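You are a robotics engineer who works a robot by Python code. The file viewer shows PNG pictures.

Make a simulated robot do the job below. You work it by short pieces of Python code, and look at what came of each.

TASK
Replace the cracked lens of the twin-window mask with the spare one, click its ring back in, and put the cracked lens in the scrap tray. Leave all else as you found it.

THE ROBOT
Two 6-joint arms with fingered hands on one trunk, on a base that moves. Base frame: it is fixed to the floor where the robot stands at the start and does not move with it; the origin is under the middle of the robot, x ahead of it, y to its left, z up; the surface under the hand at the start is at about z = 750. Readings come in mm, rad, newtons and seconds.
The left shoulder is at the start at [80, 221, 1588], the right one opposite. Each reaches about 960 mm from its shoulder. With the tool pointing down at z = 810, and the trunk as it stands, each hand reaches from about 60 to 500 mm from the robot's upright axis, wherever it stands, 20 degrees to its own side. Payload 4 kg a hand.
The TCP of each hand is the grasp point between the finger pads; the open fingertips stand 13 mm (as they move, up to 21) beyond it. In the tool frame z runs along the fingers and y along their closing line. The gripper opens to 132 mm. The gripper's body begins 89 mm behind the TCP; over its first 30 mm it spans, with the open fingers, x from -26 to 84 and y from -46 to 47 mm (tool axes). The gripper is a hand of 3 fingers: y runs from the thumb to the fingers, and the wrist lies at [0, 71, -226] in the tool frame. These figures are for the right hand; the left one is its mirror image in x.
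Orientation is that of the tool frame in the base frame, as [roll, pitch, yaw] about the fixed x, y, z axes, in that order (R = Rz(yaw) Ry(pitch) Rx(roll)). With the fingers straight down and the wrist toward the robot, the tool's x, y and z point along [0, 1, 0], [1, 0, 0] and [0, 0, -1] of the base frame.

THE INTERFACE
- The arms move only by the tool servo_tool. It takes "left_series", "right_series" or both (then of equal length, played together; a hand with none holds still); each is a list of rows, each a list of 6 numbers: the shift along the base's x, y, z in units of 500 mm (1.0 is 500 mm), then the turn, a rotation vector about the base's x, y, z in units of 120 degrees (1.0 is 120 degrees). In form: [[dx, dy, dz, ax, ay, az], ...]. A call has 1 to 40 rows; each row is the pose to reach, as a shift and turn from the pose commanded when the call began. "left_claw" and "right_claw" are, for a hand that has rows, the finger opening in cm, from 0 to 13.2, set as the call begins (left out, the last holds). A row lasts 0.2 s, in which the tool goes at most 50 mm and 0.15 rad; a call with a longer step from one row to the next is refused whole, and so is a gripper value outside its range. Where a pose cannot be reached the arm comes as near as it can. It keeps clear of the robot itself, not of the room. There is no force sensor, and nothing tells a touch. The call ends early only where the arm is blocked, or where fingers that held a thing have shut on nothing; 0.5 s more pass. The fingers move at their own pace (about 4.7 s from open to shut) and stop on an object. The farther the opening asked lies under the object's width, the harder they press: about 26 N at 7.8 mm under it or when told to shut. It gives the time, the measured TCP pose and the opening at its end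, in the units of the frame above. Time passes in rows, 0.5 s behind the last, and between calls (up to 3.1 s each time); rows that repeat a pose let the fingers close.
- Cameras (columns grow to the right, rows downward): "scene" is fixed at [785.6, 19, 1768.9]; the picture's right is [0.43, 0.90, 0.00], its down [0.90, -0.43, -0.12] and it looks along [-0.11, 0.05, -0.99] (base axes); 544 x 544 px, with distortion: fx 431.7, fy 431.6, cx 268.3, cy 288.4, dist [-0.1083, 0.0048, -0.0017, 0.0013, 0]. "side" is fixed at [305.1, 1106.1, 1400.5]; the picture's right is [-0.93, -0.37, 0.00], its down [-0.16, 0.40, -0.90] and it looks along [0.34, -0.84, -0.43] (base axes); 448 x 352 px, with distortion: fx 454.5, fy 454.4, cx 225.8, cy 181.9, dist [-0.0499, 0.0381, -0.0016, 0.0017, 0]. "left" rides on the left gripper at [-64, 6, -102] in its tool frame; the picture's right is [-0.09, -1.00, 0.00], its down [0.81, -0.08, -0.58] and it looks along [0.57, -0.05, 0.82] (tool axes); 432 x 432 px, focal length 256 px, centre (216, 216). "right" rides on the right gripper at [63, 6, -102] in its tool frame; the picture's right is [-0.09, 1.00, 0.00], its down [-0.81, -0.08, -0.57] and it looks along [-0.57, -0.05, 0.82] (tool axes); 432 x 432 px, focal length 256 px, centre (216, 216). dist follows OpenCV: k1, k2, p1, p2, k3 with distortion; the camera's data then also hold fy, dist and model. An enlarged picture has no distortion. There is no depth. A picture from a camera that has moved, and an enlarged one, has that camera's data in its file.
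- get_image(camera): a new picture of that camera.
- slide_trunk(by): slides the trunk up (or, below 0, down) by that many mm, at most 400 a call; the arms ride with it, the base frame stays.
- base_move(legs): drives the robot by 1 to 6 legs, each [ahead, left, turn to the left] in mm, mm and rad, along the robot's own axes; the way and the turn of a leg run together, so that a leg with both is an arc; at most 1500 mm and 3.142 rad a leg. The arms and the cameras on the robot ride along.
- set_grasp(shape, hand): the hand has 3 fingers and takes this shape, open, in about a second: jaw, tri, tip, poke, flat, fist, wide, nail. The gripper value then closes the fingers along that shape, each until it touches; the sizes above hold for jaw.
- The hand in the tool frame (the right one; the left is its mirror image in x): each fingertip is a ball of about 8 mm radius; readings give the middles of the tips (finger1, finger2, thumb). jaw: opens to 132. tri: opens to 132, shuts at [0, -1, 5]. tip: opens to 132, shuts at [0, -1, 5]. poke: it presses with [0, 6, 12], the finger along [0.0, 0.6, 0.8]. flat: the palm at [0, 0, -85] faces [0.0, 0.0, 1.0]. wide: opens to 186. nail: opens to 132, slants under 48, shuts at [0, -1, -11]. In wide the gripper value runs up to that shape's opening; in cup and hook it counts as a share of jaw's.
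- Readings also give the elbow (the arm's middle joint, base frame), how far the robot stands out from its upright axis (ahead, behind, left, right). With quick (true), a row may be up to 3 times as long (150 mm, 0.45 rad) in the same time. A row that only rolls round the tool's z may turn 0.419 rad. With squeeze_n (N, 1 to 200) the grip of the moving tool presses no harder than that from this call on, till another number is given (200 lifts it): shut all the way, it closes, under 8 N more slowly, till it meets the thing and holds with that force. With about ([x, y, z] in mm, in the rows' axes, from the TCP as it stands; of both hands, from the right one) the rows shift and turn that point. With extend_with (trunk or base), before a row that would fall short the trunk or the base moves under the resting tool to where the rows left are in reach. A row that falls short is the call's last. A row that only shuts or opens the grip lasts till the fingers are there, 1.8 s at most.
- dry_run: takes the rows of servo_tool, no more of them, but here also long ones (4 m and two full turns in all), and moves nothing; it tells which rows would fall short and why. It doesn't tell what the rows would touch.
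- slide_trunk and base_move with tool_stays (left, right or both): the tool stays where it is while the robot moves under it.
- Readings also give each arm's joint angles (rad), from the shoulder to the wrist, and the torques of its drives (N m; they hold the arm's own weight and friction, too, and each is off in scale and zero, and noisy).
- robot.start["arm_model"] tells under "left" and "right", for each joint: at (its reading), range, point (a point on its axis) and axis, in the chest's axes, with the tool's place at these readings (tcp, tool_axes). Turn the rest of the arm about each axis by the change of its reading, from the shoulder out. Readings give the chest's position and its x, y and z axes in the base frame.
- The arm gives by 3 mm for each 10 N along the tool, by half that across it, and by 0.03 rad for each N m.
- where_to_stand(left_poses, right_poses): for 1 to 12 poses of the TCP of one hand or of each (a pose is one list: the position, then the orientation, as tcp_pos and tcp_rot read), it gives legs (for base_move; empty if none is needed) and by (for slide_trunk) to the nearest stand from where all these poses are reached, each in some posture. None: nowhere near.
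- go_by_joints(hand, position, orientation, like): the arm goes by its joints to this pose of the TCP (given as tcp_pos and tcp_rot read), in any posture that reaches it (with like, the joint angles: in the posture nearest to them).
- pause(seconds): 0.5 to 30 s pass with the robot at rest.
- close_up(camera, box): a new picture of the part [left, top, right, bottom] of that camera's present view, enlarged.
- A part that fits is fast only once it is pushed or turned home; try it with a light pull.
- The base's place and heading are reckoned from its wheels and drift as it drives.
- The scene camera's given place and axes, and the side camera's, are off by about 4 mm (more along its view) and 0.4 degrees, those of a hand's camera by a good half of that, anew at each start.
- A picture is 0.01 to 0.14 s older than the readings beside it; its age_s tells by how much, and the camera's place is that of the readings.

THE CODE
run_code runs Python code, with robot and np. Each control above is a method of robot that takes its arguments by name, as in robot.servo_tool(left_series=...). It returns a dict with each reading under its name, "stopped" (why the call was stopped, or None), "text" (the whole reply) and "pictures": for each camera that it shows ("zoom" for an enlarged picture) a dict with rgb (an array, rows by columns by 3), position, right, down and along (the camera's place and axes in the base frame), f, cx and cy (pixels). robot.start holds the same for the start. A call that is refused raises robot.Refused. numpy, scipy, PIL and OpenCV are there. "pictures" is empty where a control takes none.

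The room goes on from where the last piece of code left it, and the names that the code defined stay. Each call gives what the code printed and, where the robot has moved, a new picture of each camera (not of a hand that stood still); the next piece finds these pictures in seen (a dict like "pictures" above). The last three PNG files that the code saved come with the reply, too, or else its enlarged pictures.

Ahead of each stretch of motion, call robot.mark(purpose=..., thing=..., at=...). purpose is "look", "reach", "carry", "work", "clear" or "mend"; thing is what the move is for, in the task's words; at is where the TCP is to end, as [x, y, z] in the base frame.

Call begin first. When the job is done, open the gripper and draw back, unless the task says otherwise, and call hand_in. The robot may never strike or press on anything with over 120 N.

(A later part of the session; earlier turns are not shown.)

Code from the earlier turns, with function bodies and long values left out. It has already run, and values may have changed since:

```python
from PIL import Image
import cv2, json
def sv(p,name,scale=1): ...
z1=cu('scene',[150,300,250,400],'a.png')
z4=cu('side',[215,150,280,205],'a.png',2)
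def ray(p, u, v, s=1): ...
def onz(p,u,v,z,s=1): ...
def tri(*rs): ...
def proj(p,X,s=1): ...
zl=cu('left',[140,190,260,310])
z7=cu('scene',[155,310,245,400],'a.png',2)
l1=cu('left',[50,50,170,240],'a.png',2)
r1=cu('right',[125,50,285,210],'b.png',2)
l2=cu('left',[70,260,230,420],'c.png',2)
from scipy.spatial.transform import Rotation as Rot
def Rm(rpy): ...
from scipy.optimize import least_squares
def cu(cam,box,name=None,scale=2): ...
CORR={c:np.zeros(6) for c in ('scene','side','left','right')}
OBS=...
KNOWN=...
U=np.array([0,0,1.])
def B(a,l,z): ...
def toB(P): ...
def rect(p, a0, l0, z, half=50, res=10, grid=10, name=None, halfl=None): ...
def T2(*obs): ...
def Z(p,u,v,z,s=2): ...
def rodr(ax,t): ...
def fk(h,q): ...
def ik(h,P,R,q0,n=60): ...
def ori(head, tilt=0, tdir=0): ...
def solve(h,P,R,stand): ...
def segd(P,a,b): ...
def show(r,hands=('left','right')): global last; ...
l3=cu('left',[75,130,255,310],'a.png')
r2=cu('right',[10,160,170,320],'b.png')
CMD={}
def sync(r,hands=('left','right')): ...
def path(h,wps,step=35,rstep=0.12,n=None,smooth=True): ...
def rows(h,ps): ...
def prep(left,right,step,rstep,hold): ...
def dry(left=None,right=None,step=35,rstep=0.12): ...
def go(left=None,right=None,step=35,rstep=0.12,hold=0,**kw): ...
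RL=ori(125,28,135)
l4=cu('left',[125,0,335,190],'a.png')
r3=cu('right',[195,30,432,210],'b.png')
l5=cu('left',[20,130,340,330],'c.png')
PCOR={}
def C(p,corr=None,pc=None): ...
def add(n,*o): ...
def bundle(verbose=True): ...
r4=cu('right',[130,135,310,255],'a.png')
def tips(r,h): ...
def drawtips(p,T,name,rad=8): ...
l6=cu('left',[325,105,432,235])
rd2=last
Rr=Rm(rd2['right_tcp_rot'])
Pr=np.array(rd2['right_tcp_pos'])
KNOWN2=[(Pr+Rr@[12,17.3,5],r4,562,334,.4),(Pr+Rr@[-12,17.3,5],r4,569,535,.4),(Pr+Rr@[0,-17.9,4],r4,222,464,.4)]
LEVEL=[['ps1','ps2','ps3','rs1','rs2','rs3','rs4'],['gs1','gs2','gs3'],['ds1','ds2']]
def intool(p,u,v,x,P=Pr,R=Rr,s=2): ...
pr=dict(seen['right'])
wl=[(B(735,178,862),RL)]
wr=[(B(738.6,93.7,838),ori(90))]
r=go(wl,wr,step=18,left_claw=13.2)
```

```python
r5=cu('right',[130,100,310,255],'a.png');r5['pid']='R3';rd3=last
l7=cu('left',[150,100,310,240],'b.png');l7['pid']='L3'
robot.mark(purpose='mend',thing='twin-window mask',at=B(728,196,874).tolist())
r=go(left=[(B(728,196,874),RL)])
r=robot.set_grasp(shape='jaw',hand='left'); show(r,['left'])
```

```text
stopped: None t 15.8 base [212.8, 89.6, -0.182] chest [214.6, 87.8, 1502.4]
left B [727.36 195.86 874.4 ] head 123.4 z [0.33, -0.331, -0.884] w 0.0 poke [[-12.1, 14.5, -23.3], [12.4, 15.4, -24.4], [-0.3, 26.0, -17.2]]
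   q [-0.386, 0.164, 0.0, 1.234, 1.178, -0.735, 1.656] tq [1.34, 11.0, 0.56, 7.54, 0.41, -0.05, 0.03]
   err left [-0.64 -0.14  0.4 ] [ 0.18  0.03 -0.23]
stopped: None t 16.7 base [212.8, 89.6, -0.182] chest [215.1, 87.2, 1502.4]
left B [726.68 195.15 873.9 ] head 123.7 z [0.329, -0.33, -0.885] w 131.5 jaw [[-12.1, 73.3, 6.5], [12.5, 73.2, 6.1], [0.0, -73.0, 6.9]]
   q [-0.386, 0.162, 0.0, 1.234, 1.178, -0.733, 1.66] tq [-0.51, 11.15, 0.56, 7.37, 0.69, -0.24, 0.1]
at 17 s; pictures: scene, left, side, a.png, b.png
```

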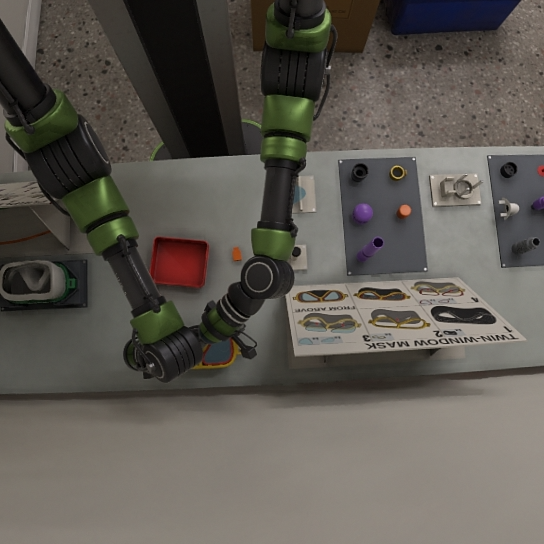

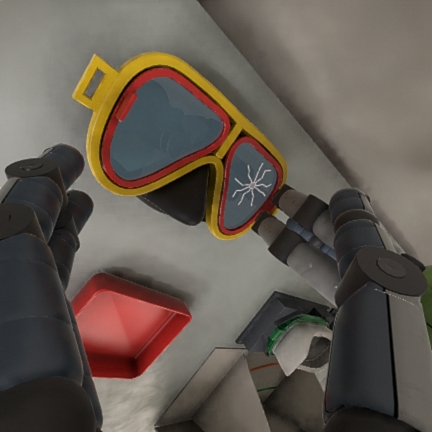

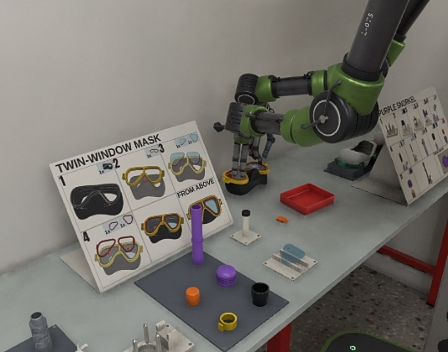

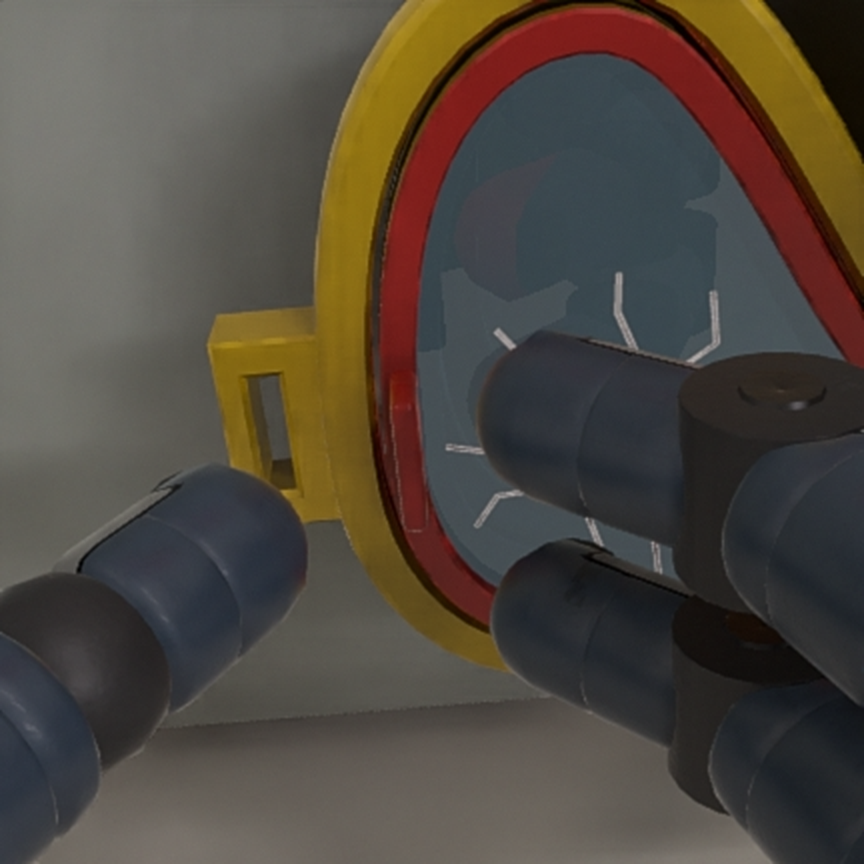

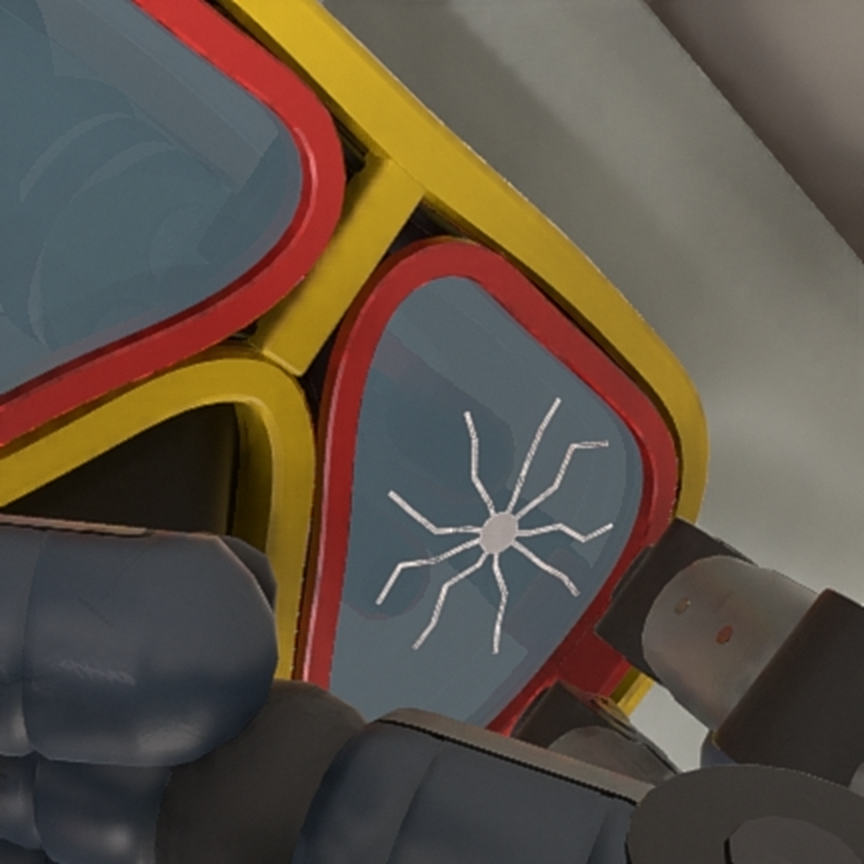

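```python
add('c1',(r5,619,273),(l7,415,648));add('c2',(r5,496,329),(l7,496,653));add('c3',(r5,714,291),(l7,379,603));add('c4',(l7,390,492));add('c5',(r5,446,448),(l7,578,595));add('crack',(l7,499,534))
add('bk3',(r5,208,346));add('br1',(l7,301,375))
OBS.pop('br2')
OBS['tabc1']=[(z1,202.5,520),(r5,402,404),(r4,506,184)];OBS['tabc2']=[(z1,202.5,598),(r5,416,530),(z4,587,133)]
PT=bundle(False)
for n in ('tabc1','tabc2','crack','bk3','br1','posttop','ps1','rs1'): print(n,toB(PT[n]))
RL=ori(135,8,135)
PL=B(746,165,808.6+8.7+8)-RL@[0,-64,4.5]
robot.mark(purpose='reach',thing='twin-window mask',at=PL.tolist())
r=go(left=[(PL,RL)],step=14,left_claw=11.0)
print(toB(tips(r,'left')))
```

```text
scene [-4.67  2.97  3.97] [-0.39  0.05  0.17]
side [-1.61 -0.82 -1.21] [-0.2  -0.19 -0.05]
left [-0.97  0.27  0.42] [-0.07  0.11  0.07]
right [ 1.5  -1.92  1.43] [ 0.01 -0.04  0.17]
drift [ 0.12 -0.73  0.  ] [-0.   -0.    0.06]
L0 [0.1  0.02 0.07] [0.01 0.02 0.01]
L1 [ 0.05 -0.07 -0.29] [-0.01  0.01  0.02]
L2 [-0.23  0.39  0.17] [-0.04 -0.01 -0.01]
L3 [-0.01 -0.27  0.03] [ 0.03 -0.   -0.01]
R0 [-0.21  0.36  0.04] [-0.04 -0.03 -0.  ]
R1 [ 0.18 -0.35  0.03] [0.05 0.03 0.02]
R2 [0.11 0.34 0.1 ] [-0.03 -0.01  0.01]
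R3 [ 0.02 -0.67 -0.15] [ 0.03 -0.    0.  ]
tabc1 [731.12  94.6  818.06]
tabc2 [746.64  94.7  818.61]
crack [743.95 118.77 806.43]
bk3 [726.96  73.09 807.37]
br1 [746.27 161.44 808.6 ]
posttop [532.95 387.42 829.64]
ps1 [508.89 363.8  756.29]
rs1 [337.67 353.5  755.77]
stopped: None t 18.4 base [212.8, 89.6, -0.182] chest [215.0, 87.1, 1502.4]
left B [701.25 209.55 821.1 ] head 135.3 z [0.098, -0.103, -0.99] w 111.2 jaw [[-11.9, 61.8, 4.8], [12.1, 61.9, 5.3], [-0.9, -62.5, 5.0]]
   q [-0.469, 0.23, 0.0, 1.126, 0.628, -0.688, 2.264] tq [0.38, 12.77, 0.61, 6.79, 0.17, 0.23, 0.06]
   err left [ 0.51 -0.71  0.25] [-0.28  0.04  0.31]
[[666.58 260.51 807.52]
 [649.68 243.47 807.11]
 [746.38 166.19 825.03]]
at 18 s; pictures: scene, left, side
```

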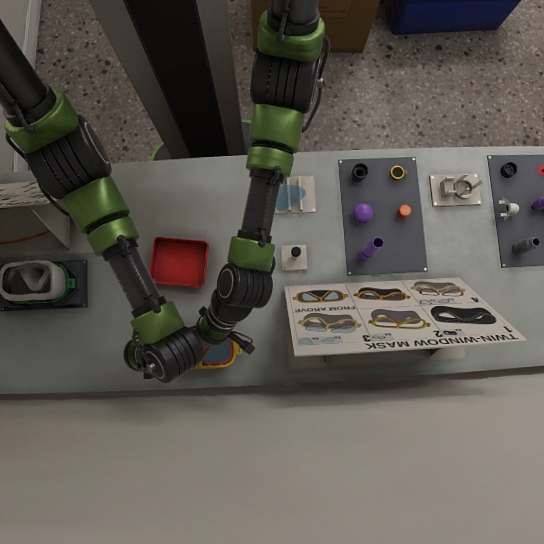

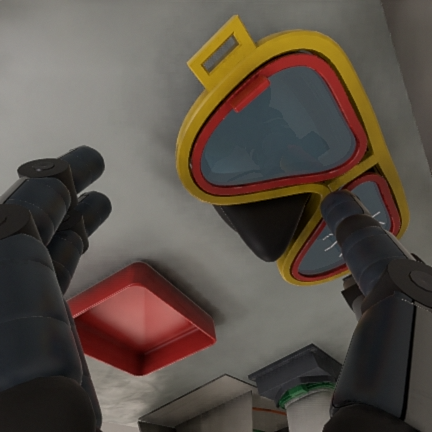

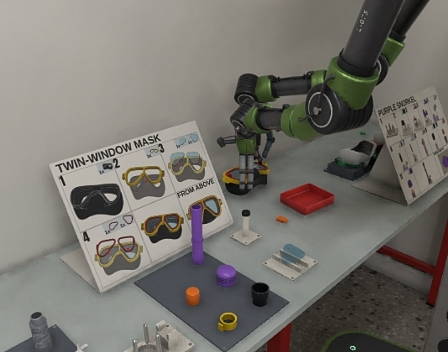

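```python
PL2=CMD['left'][0]+B(-0.5,-0.8,-14)
robot.mark(purpose='reach',thing='ring of the cracked lens',at=B(738.7,94.0,822).tolist())
r=go(left=[(PL2,None)],right=[(B(738.7,94.0,822),None)],step=4)
print(toB(tips(r,'left')));print(toB(tips(r,'right')))
r6=cu('right',[130,60,432,260],'a.png')
s3=cu('side',[215,140,285,205],'b.png')
```

```text
stopped: None t 20.3 base [212.8, 89.6, -0.182] chest [214.7, 87.6, 1502.4]
left B [701.19 209.96 809.1 ] head 135.3 z [0.107, -0.107, -0.989] w 110.0 jaw [[-12.4, 62.8, 4.5], [12.0, 62.8, 4.8], [-0.1, -65.5, 4.0]]
   q [-0.469, 0.241, 0.0, 1.07, 0.674, -0.644, 2.21] tq [0.39, 10.19, 0.59, 4.52, 0.15, -0.49, 0.06]
right B [738.41  94.04 821.5 ] head 90.1 z [0.001, 0.005, -1.0] w 17.1 jaw [[11.4, 17.1, 5.0], [-11.7, 17.3, 5.9], [0.7, -17.9, 3.7]]
   q [-0.206, 0.36, 0.0, 0.981, -0.628, -1.642, -1.1] tq [0.86, 14.11, 0.36, 6.46, -0.61, -0.35, -0.2]
   err left [0.95 0.5  2.25] [-0.52 -0.45  0.25]
   err right [-0.29  0.04 -0.5 ] [ 0.26 -0.06  0.09]
[[666.3  261.98 795.16]
 [649.16 244.62 794.88]
 [747.68 164.02 815.04]]
[[726.99 111.15 816.57]
 [750.09 111.39 815.69]
 [737.74  76.16 817.72]]
at 20 s; pictures: scene, right, left, side, a.png, b.png
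```

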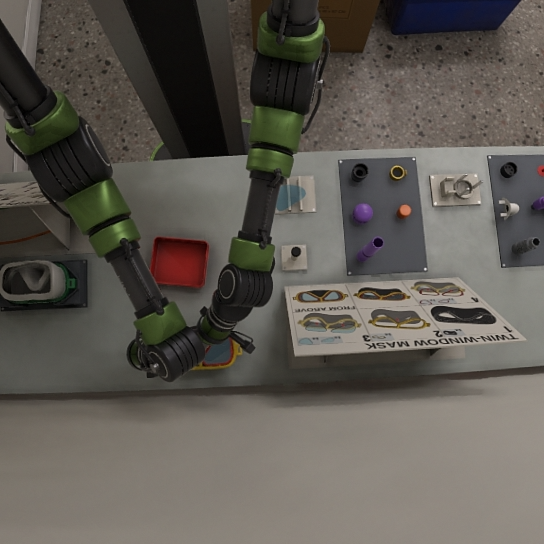

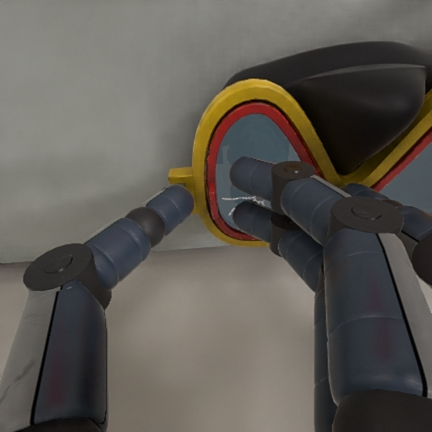

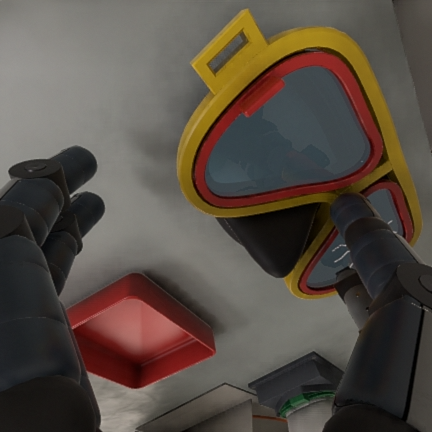

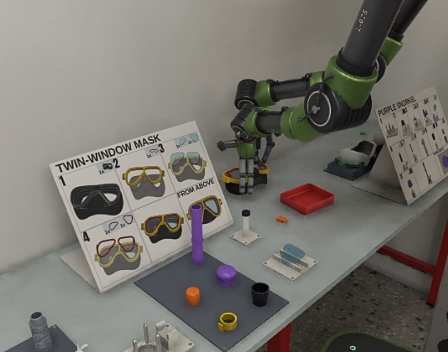

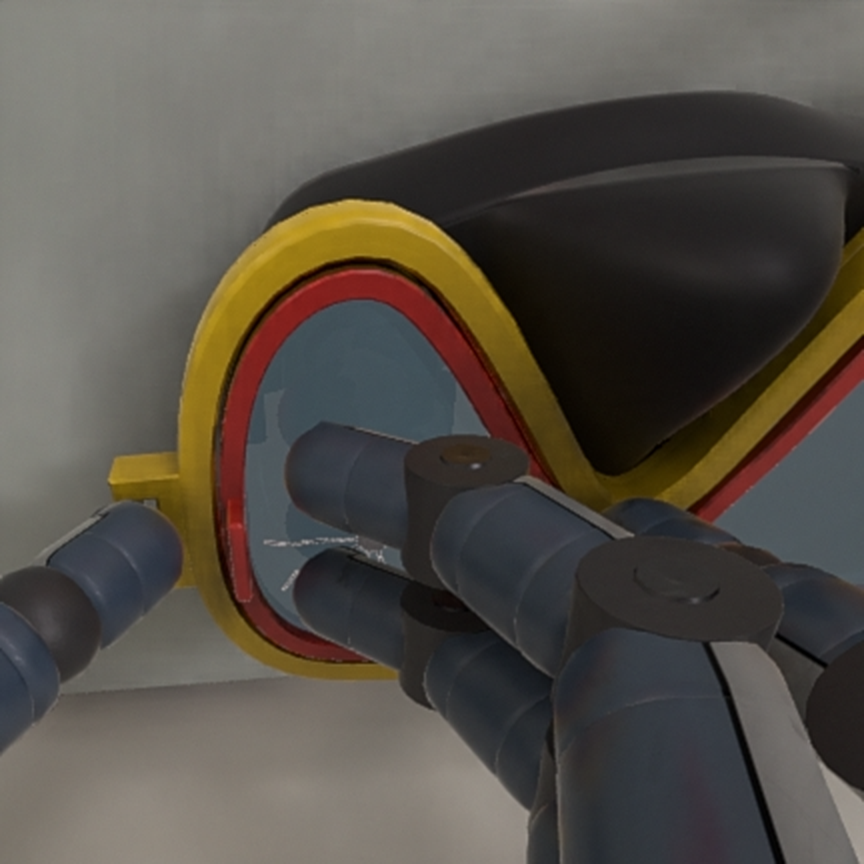

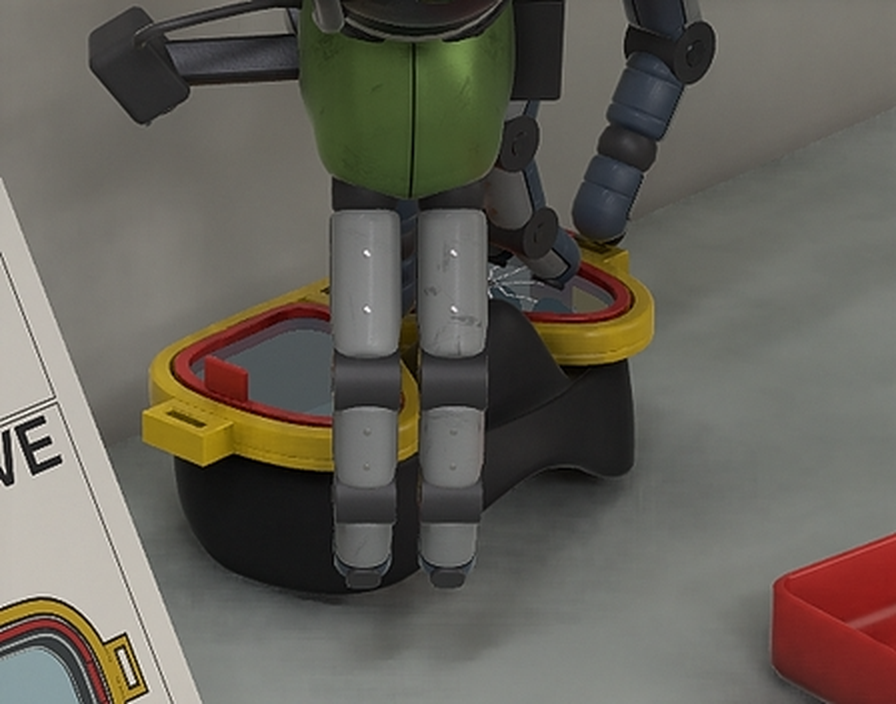

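```python
r6['pid']='R4'
for n in ('tabc1','tabc2','bk3','c5'): print(n,proj(C(r6),PT[n],2))
for n in ('tabg1','tabg2','bk1','bk2','bk3'): print(n,proj(C(s3),PT[n],2))
z4b=cu('side',[215,150,280,205])
a=np.asarray(z4['rgb']).astype(float);b=np.asarray(z4b['rgb']).astype(float)
Image.fromarray(np.dstack([a[...,0],b[...,0],b[...,0]]).astype(np.uint8)).resize((896,704)).save('a.png')
r7=cu('right',[150,130,290,260],'b.png');r7['pid']='R4'
for n in ('tabc1','tabc2','bk3','c5'): print(n,proj(C(r7),PT[n],2))
```

```text
tabc1 [[238.29 508.99]]
tabc2 [[247.88 589.44]]
bk3 [[111.03 468.15]]
c5 [[267.   533.73]]
tabg1 [[249.31 375.86]]
tabg2 [[210.85 358.08]]
bk1 [[206.74 440.1 ]]
bk2 [[146.98 413.02]]
bk3 [[633.52 253.27]]
tabc1 [[390.19 381.55]]
tabc2 [[410.87 555.06]]
bk3 [[115.71 293.46]]
c5 [[452.11 434.91]]
at 20 s; pictures: a.png, b.png
```

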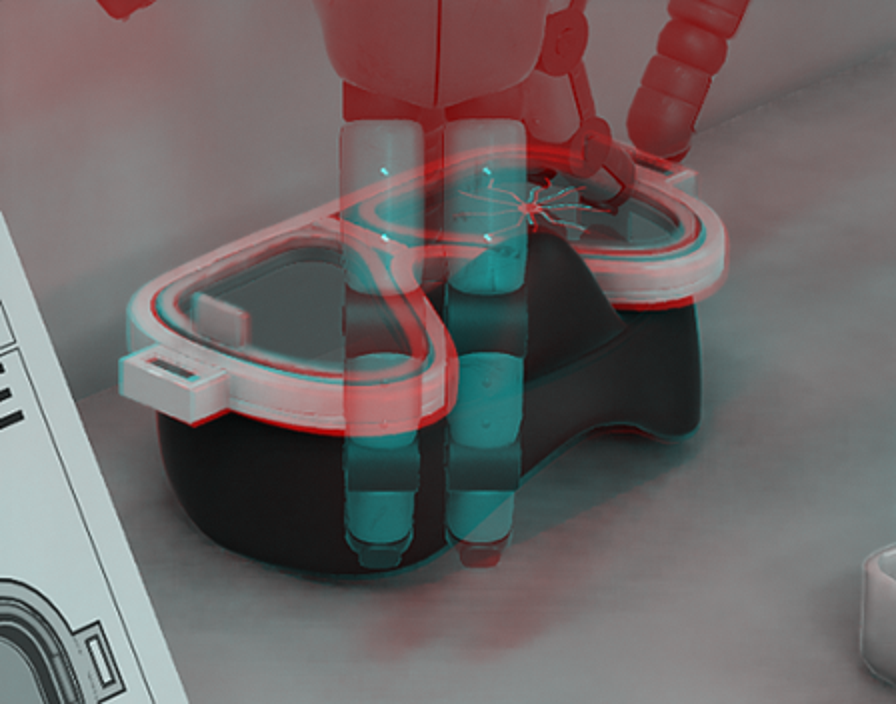

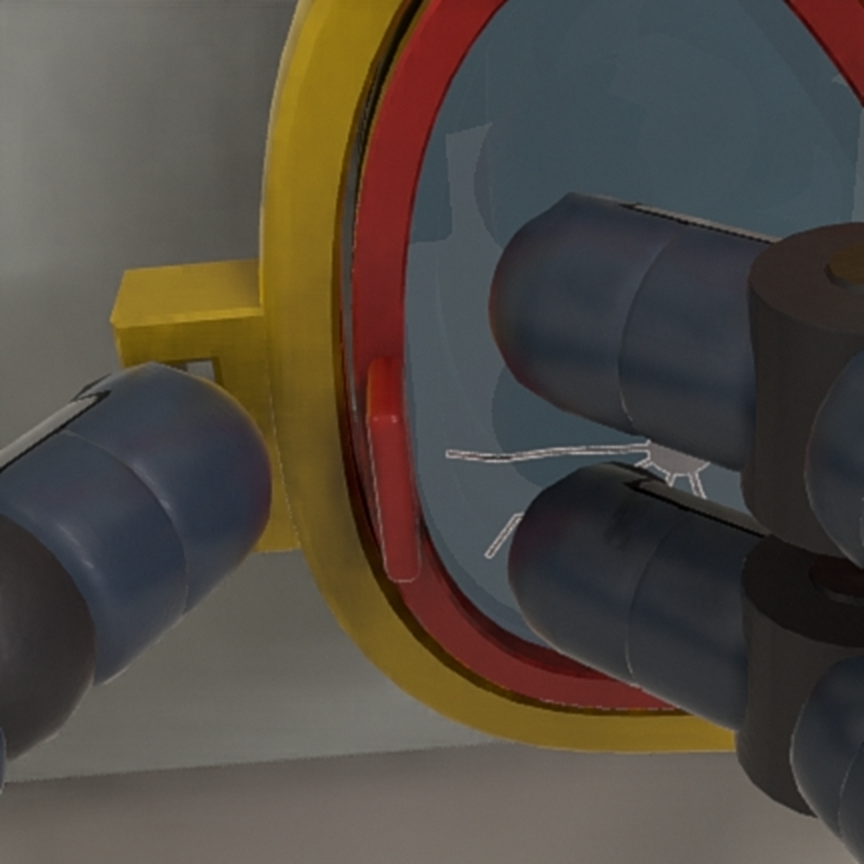

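```python
robot.mark(purpose='reach',thing='ring of the cracked lens',at=B(739.2,93.8,819.8).tolist())
r=go(left=[(CMD['left'][0]+B(-3.8,2.0,-4),None)],right=[(B(739.2,93.8,819.8),None)],step=3)
print(toB(tips(r,'left')));print(toB(tips(r,'right')))
r8=cu('right',[150,130,290,260],'b.png')
for n in ('tabc1','tabc2','bk3','c5'): print(n,proj(C(r8),PT[n],2))
def diffside(name='a.png'):
    z4b=cu('side',[215,150,280,205])
    a=np.asarray(z4['rgb']).astype(float);b=np.asarray(z4b['rgb']).astype(float)
    Image.fromarray(np.dstack([a[...,0],b[...,0],b[...,0]]).astype(np.uint8)).resize((896,704)).save(name)
diffside()
```

```text
stopped: None t 21.6 base [212.8, 89.6, -0.182] chest [215.4, 87.6, 1502.9]
left B [699.3  209.82 809.2 ] head 135.2 z [0.116, -0.113, -0.987] w 111.6 jaw [[-12.4, 62.8, 4.5], [12.0, 62.8, 4.8], [-0.2, -66.9, 3.1]]
   q [-0.464, 0.23, 0.0, 1.075, 0.696, -0.639, 2.183] tq [0.83, 6.42, 0.56, 2.44, -0.51, -0.83, -0.02]
right B [738.44  94.49 820.3 ] head 90.1 z [0.003, 0.005, -1.0] w 17.6 jaw [[11.4, 17.1, 5.0], [-11.7, 17.3, 5.9], [0.7, -17.9, 3.7]]
   q [-0.206, 0.367, 0.0, 0.967, -0.628, -1.637, -1.096] tq [0.96, 13.84, 0.52, 5.59, -0.54, -0.19, -0.12]
   err left [ 2.86 -1.64  6.35] [-0.89 -0.97  0.25]
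   err right [-0.76  0.69  0.5 ] [ 0.26 -0.17  0.09]
[[664.54 261.75 794.61]
 [647.4  244.39 794.29]
 [746.68 163.12 816.97]]
[[727.03 111.59 815.34]
 [750.13 111.83 814.51]
 [737.78  76.6  816.52]]
tabc1 [[374.46 369.26]]
tabc2 [[396.61 544.45]]
bk3 [[ 99.17 281.66]]
c5 [[438.68 424.  ]]
at 22 s; pictures: scene, side, b.png, a.png
```

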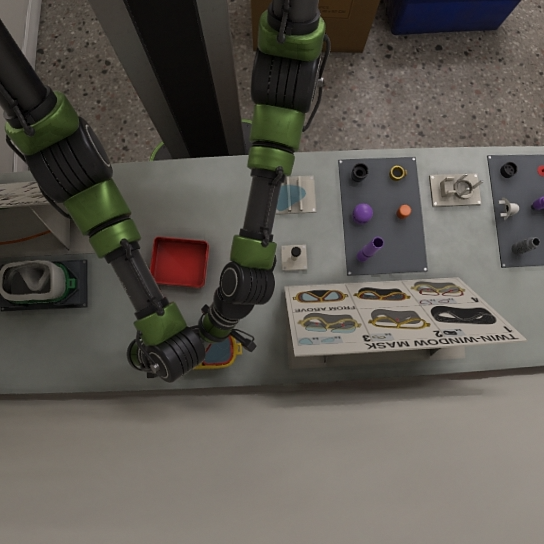

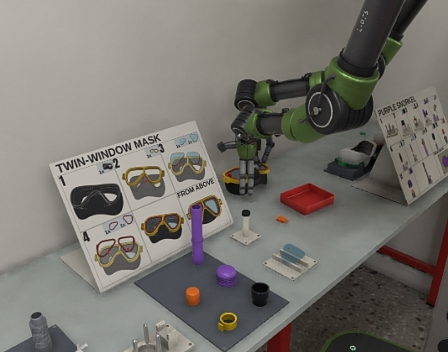

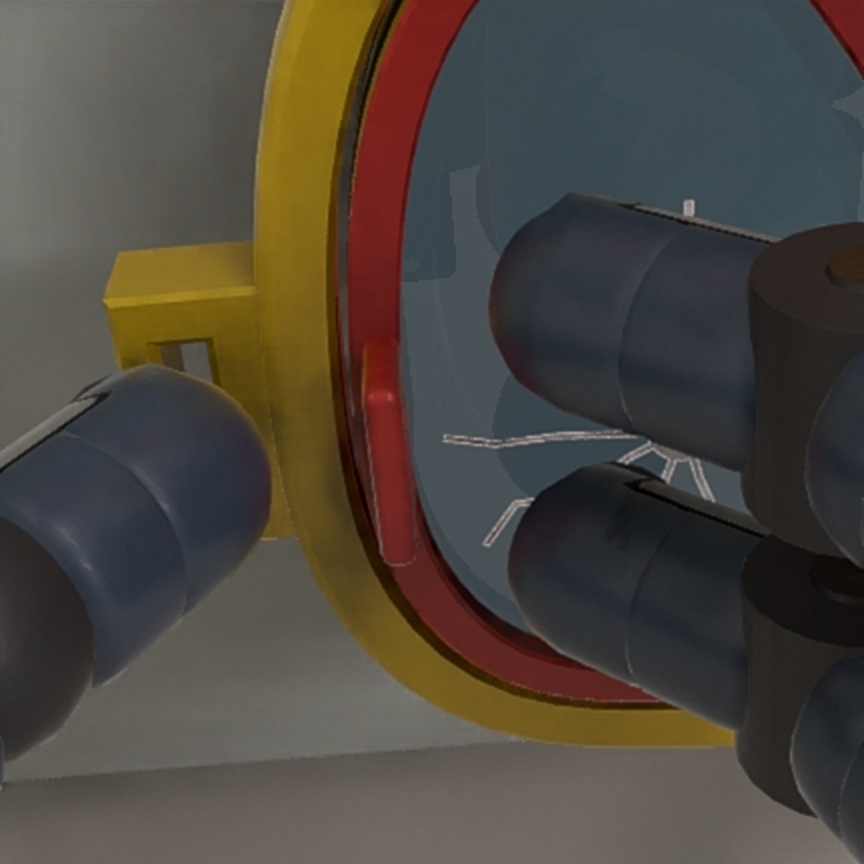

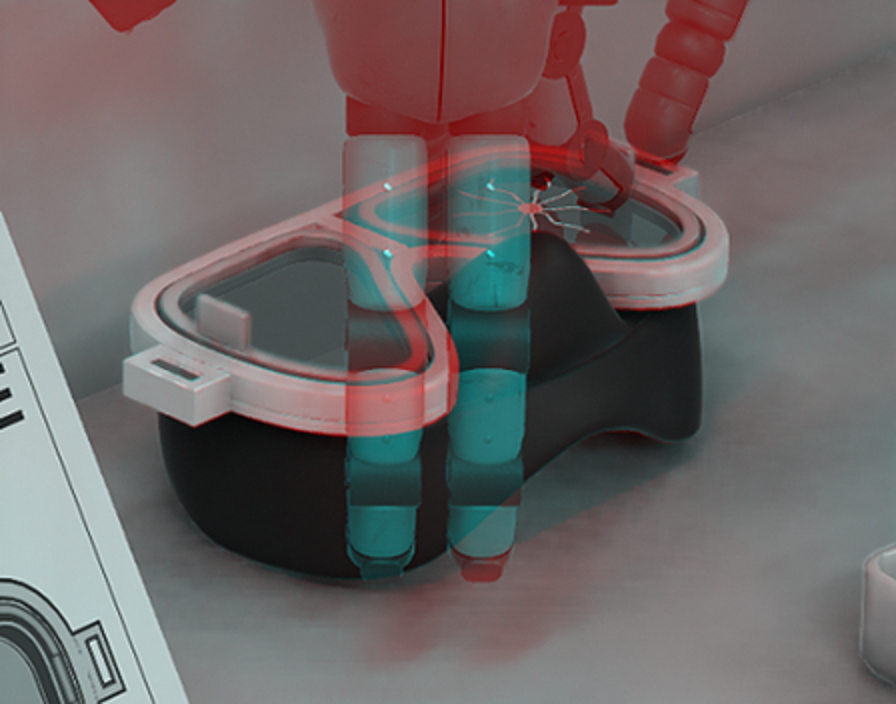

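```python
robot.mark(purpose='reach',thing='ring of the cracked lens',at=B(740.8,93.9,819.0).tolist())
r=go(right=[(B(740.8,93.9,819.0),None)],hold=4,right_claw=0)
print(toB(tips(r,'left')));print(toB(tips(r,'right')))
r9=cu('right',[150,130,290,260],'b.png')
cu('side',[240,150,285,185],'a.png');
```

```text
stopped: None t 23.3 base [212.8, 89.6, -0.182] chest [214.1, 86.6, 1502.7]
right B [739.67  94.13 819.6 ] head 90.1 z [0.004, -0.006, -1.0] w 2.3 jaw [[11.8, 6.5, 4.6], [-11.8, 6.5, 5.1], [0.8, -10.9, 4.0]]
   q [-0.208, 0.377, 0.0, 0.942, -0.635, -1.634, -1.089] tq [-0.11, 15.95, 0.52, 6.68, -0.11, 0.33, 0.13]
   err right [-1.13  0.23  0.6 ] [-0.32 -0.23  0.09]
[[664.71 260.7  793.76]
 [647.53 243.37 793.44]
 [745.87 162.82 815.94]]
[[727.88 100.59 814.92]
 [751.48 100.62 814.51]
 [738.9   83.21 815.66]]
at 23 s; pictures: scene, right, side, b.png, a.png
```

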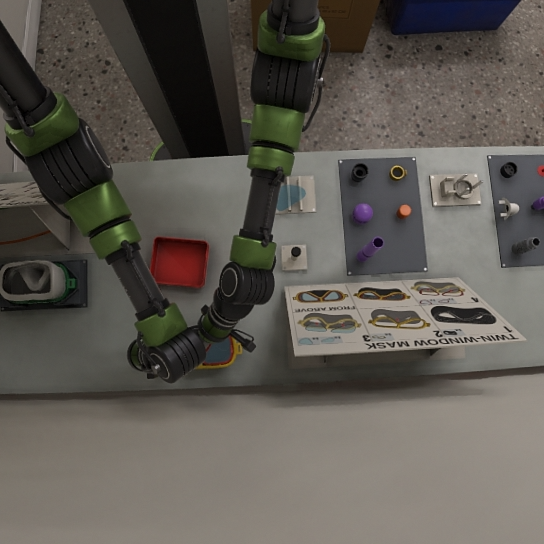

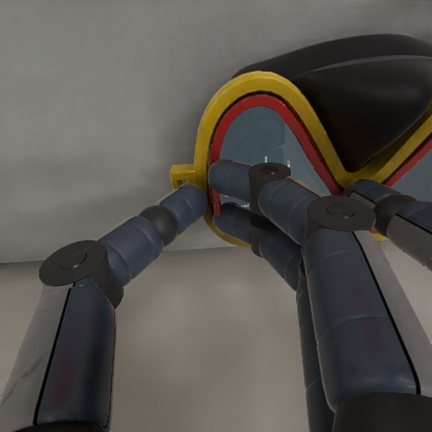

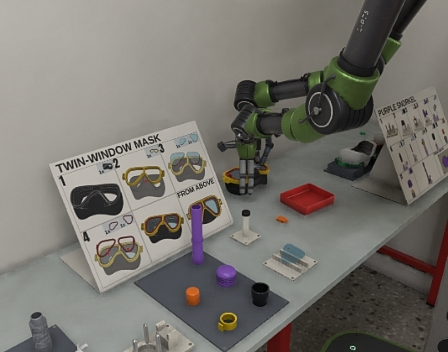

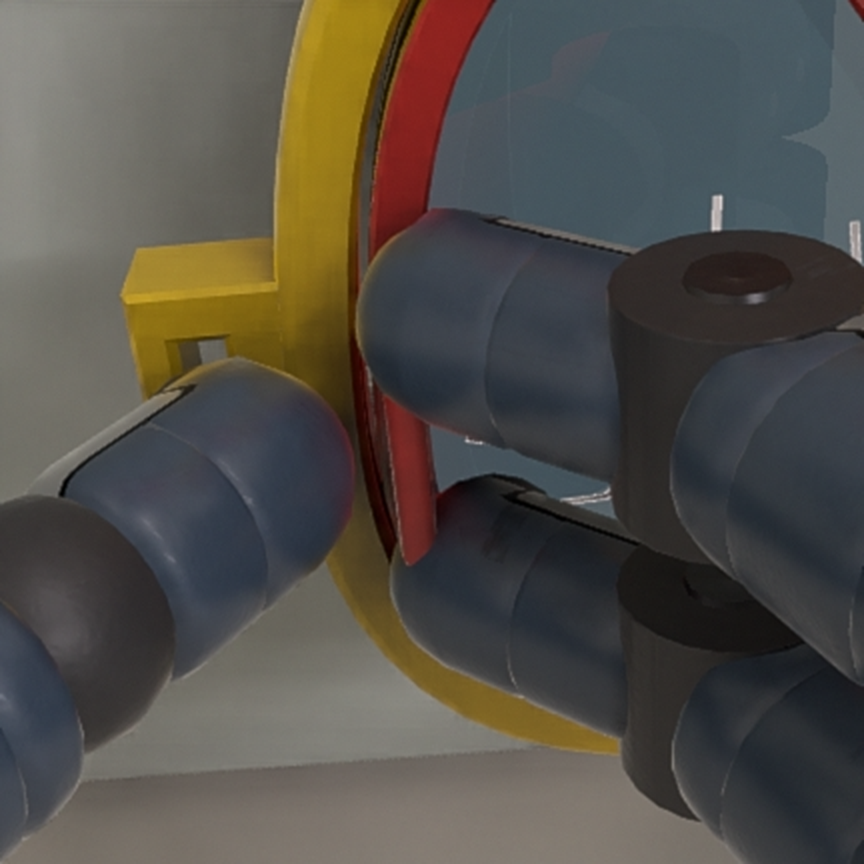

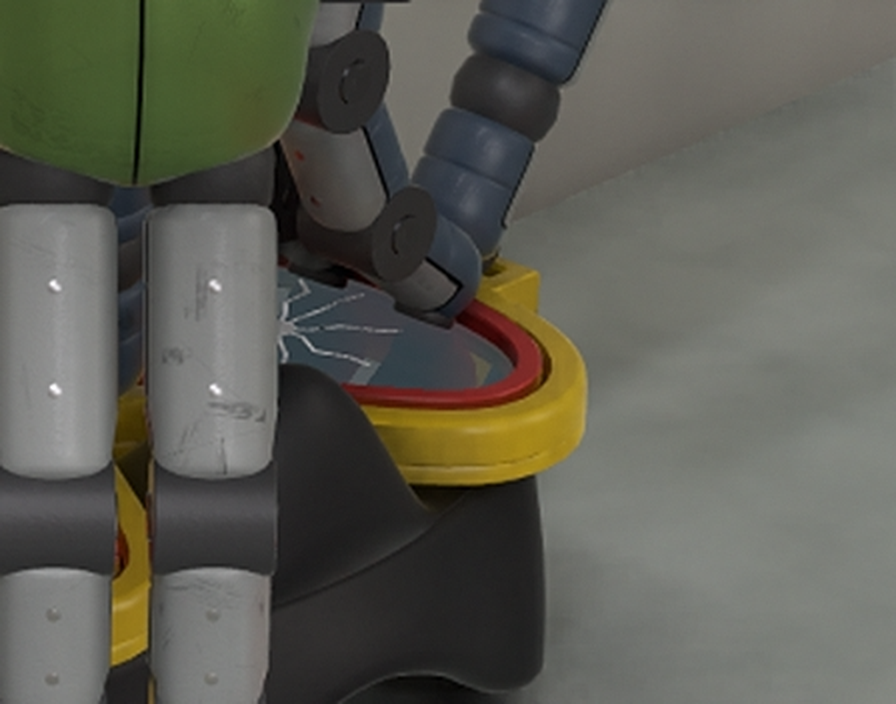

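```python
robot.mark(purpose='work',thing='ring of the cracked lens',at=B(740.8,94.6,835).tolist())
r=go(right=[(B(740.8,94.8,821.2),None)],step=1.3)
print(toB(tips(r,'right')))
r10=cu('right',[150,130,290,260],'b.png')
diffside()
```

```text
stopped: None t 24.1 base [212.8, 89.6, -0.182] chest [214.7, 85.3, 1501.3]
right B [739.83  94.53 819.9 ] head 90.1 z [0.0, -0.005, -1.0] w 2.1 jaw [[11.8, 6.5, 4.6], [-11.8, 6.5, 5.1], [0.8, -10.9, 4.0]]
   q [-0.208, 0.375, 0.0, 0.948, -0.635, -1.635, -1.091] tq [0.6, 17.61, 0.4, 8.53, -0.48, -0.06, -0.05]
   err right [-0.97 -0.27 -1.3 ] [-0.26 -0.    0.09]
[[728.02 100.99 815.27]
 [751.62 101.02 814.77]
 [739.05  83.61 815.95]]
at 24 s; pictures: scene, side, b.png, a.png
```

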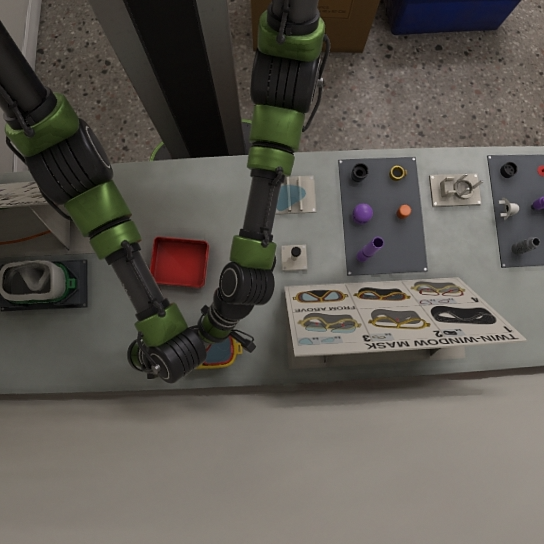

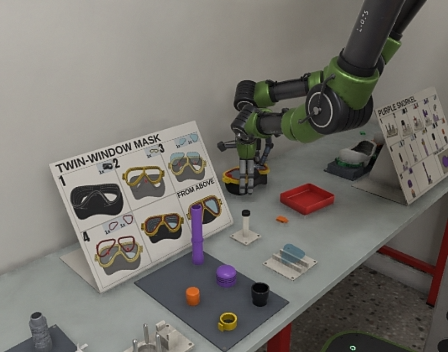

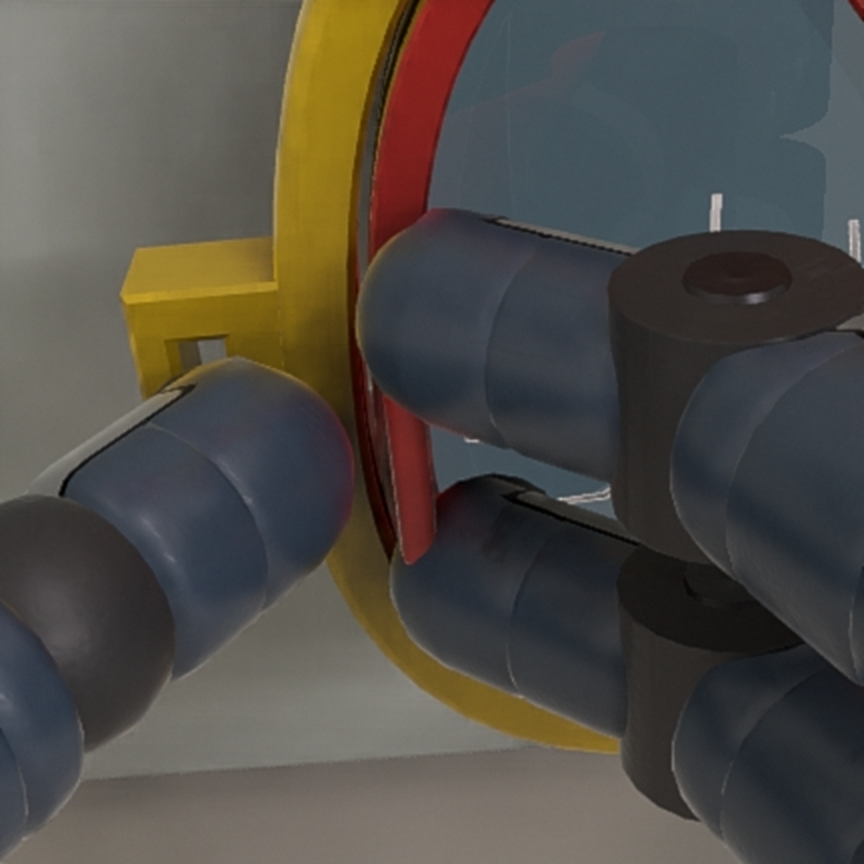

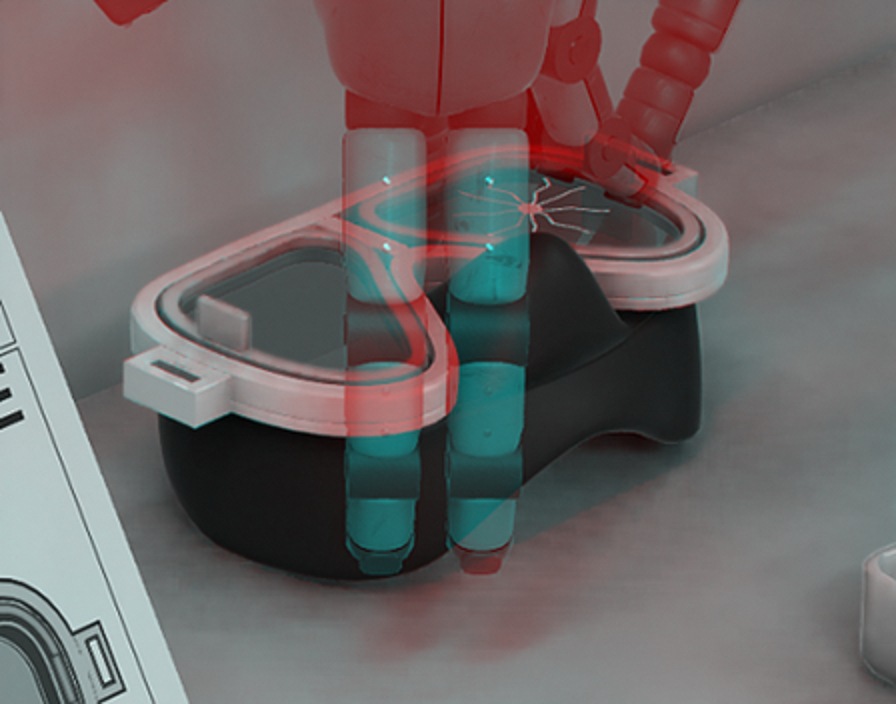

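```python
robot.mark(purpose='mend',thing='ring of the cracked lens',at=B(740.8,94.2,821.0).tolist())
r=go(right=[(B(740.8,94.2,821.0),None)],right_claw=1.2)
print(toB(tips(r,'right')))
r10=cu('right',[150,130,290,260],'b.png')
```

```text
stopped: None t 25.2 base [212.8, 89.6, -0.182] chest [214.6, 85.8, 1501.5]
right B [740.5   94.48 821.1 ] head 90.0 z [0.003, 0.004, -1.0] w 11.3 jaw [[11.5, 13.5, 5.2], [-12.4, 13.0, 5.3], [-0.6, -14.8, 3.5]]
   q [-0.204, 0.374, 0.0, 0.956, -0.63, -1.635, -1.096] tq [1.13, 14.03, 0.54, 6.38, -0.55, -0.41, -0.14]
   err right [-0.3   0.28  0.1 ] [ 0.21 -0.17 -0.02]
[[729.02 108.01 815.91]
 [752.92 107.5  815.88]
 [741.1   79.69 817.55]]
at 25 s; pictures: scene, right, side, b.png
```

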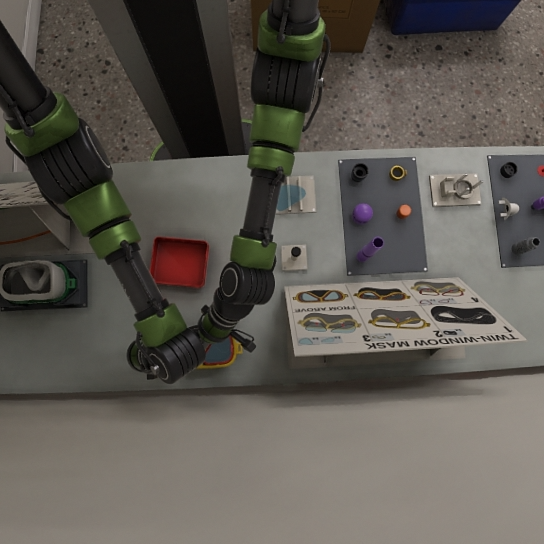

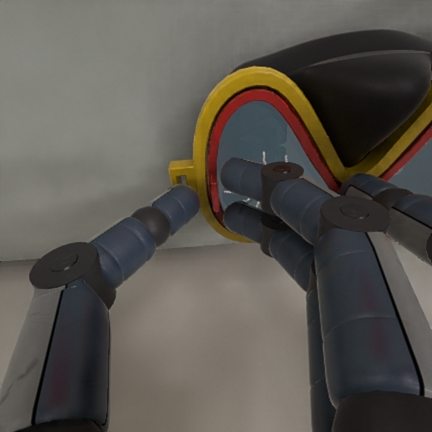

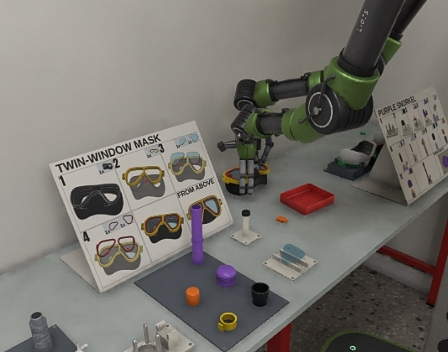

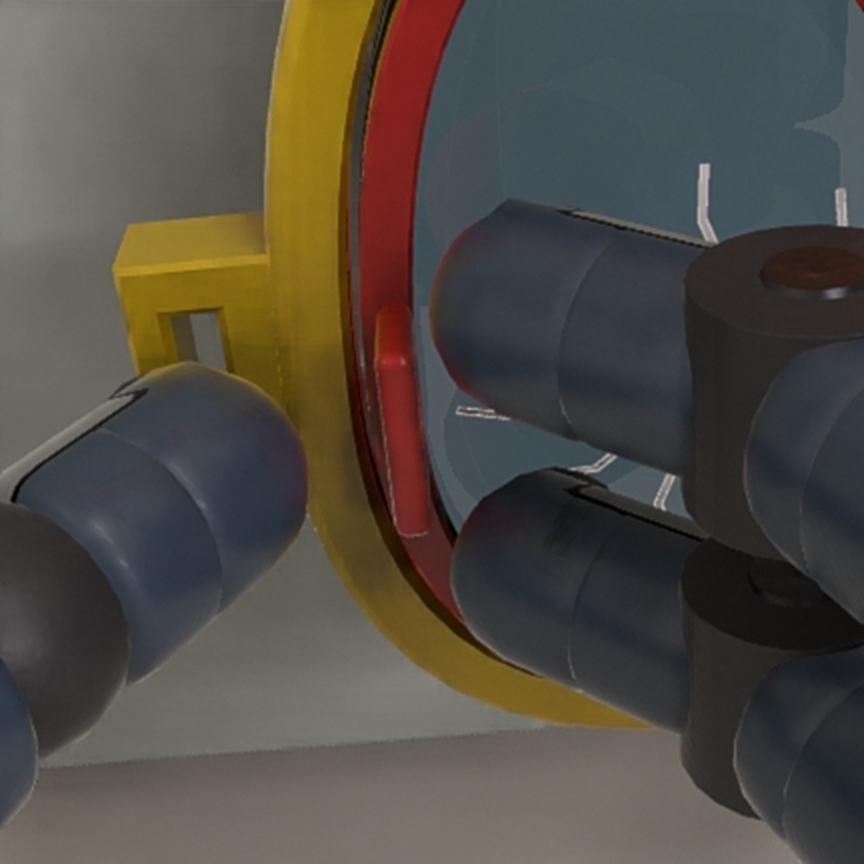

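```python
robot.mark(purpose='reach',thing='ring of the cracked lens',at=B(740.0,95.6,821.0).tolist())
r=go(right=[(B(740.0,95.6,821.0),None)],hold=2,right_claw=0)
print(toB(tips(r,'right')))
r10=cu('right',[150,130,290,260],'b.png')
```

```text
stopped: None t 26.3 base [212.8, 89.6, -0.182] chest [214.3, 85.6, 1501.5]
right B [740.86  95.17 820.3 ] head 90.0 z [0.003, -0.001, -1.0] w 2.5 jaw [[11.9, 7.8, 5.5], [-11.2, 7.3, 5.0], [-0.5, -11.9, 3.9]]
   q [-0.209, 0.374, 0.0, 0.955, -0.632, -1.639, -1.091] tq [-0.27, 13.96, 0.59, 5.57, 0.04, -0.3, -0.26]
   err right [ 0.86 -0.43 -0.7 ] [-0.03 -0.17 -0.02]
[[728.98 102.98 814.76]
 [752.08 102.47 815.33]
 [741.37  83.27 816.41]]
at 26 s; pictures: scene, right, side, b.png
```

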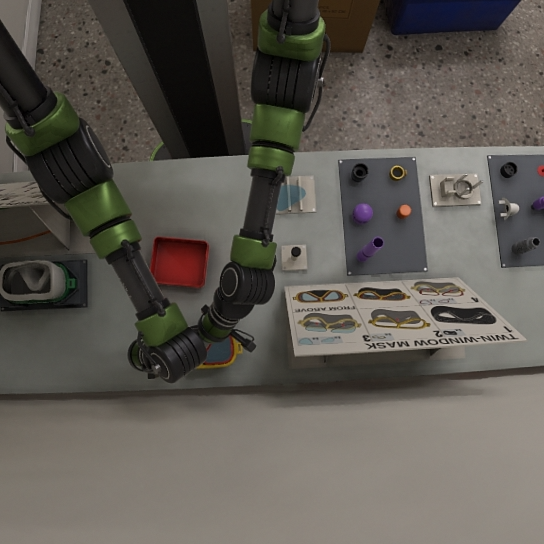

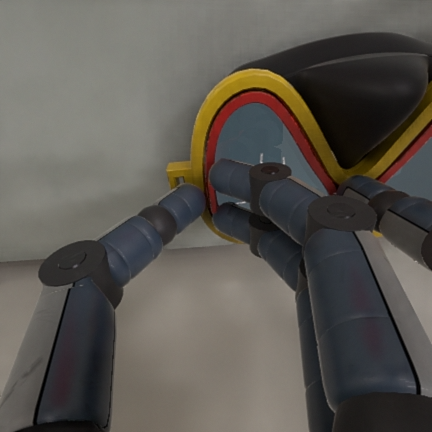

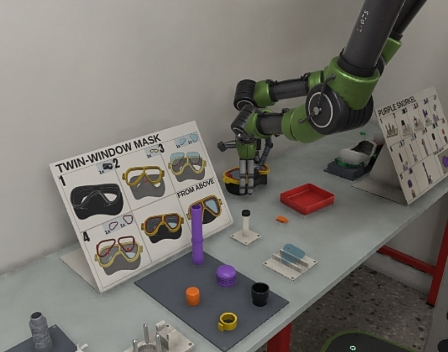

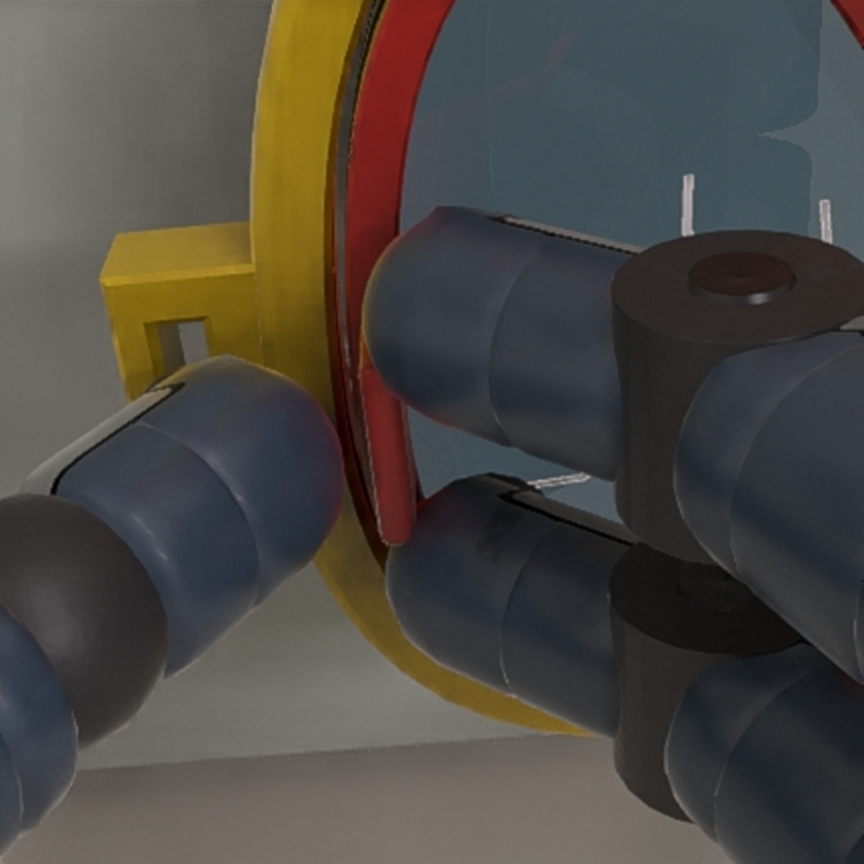

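```python
r11=cu('right',[170,160,245,235],'b.png')
cu('side',[245,150,275,175],'a.png');
g=robot.get_image(camera='left'); print(g['text'])
```

```text
taken
at 26 s; pictures: b.png, a.png
```

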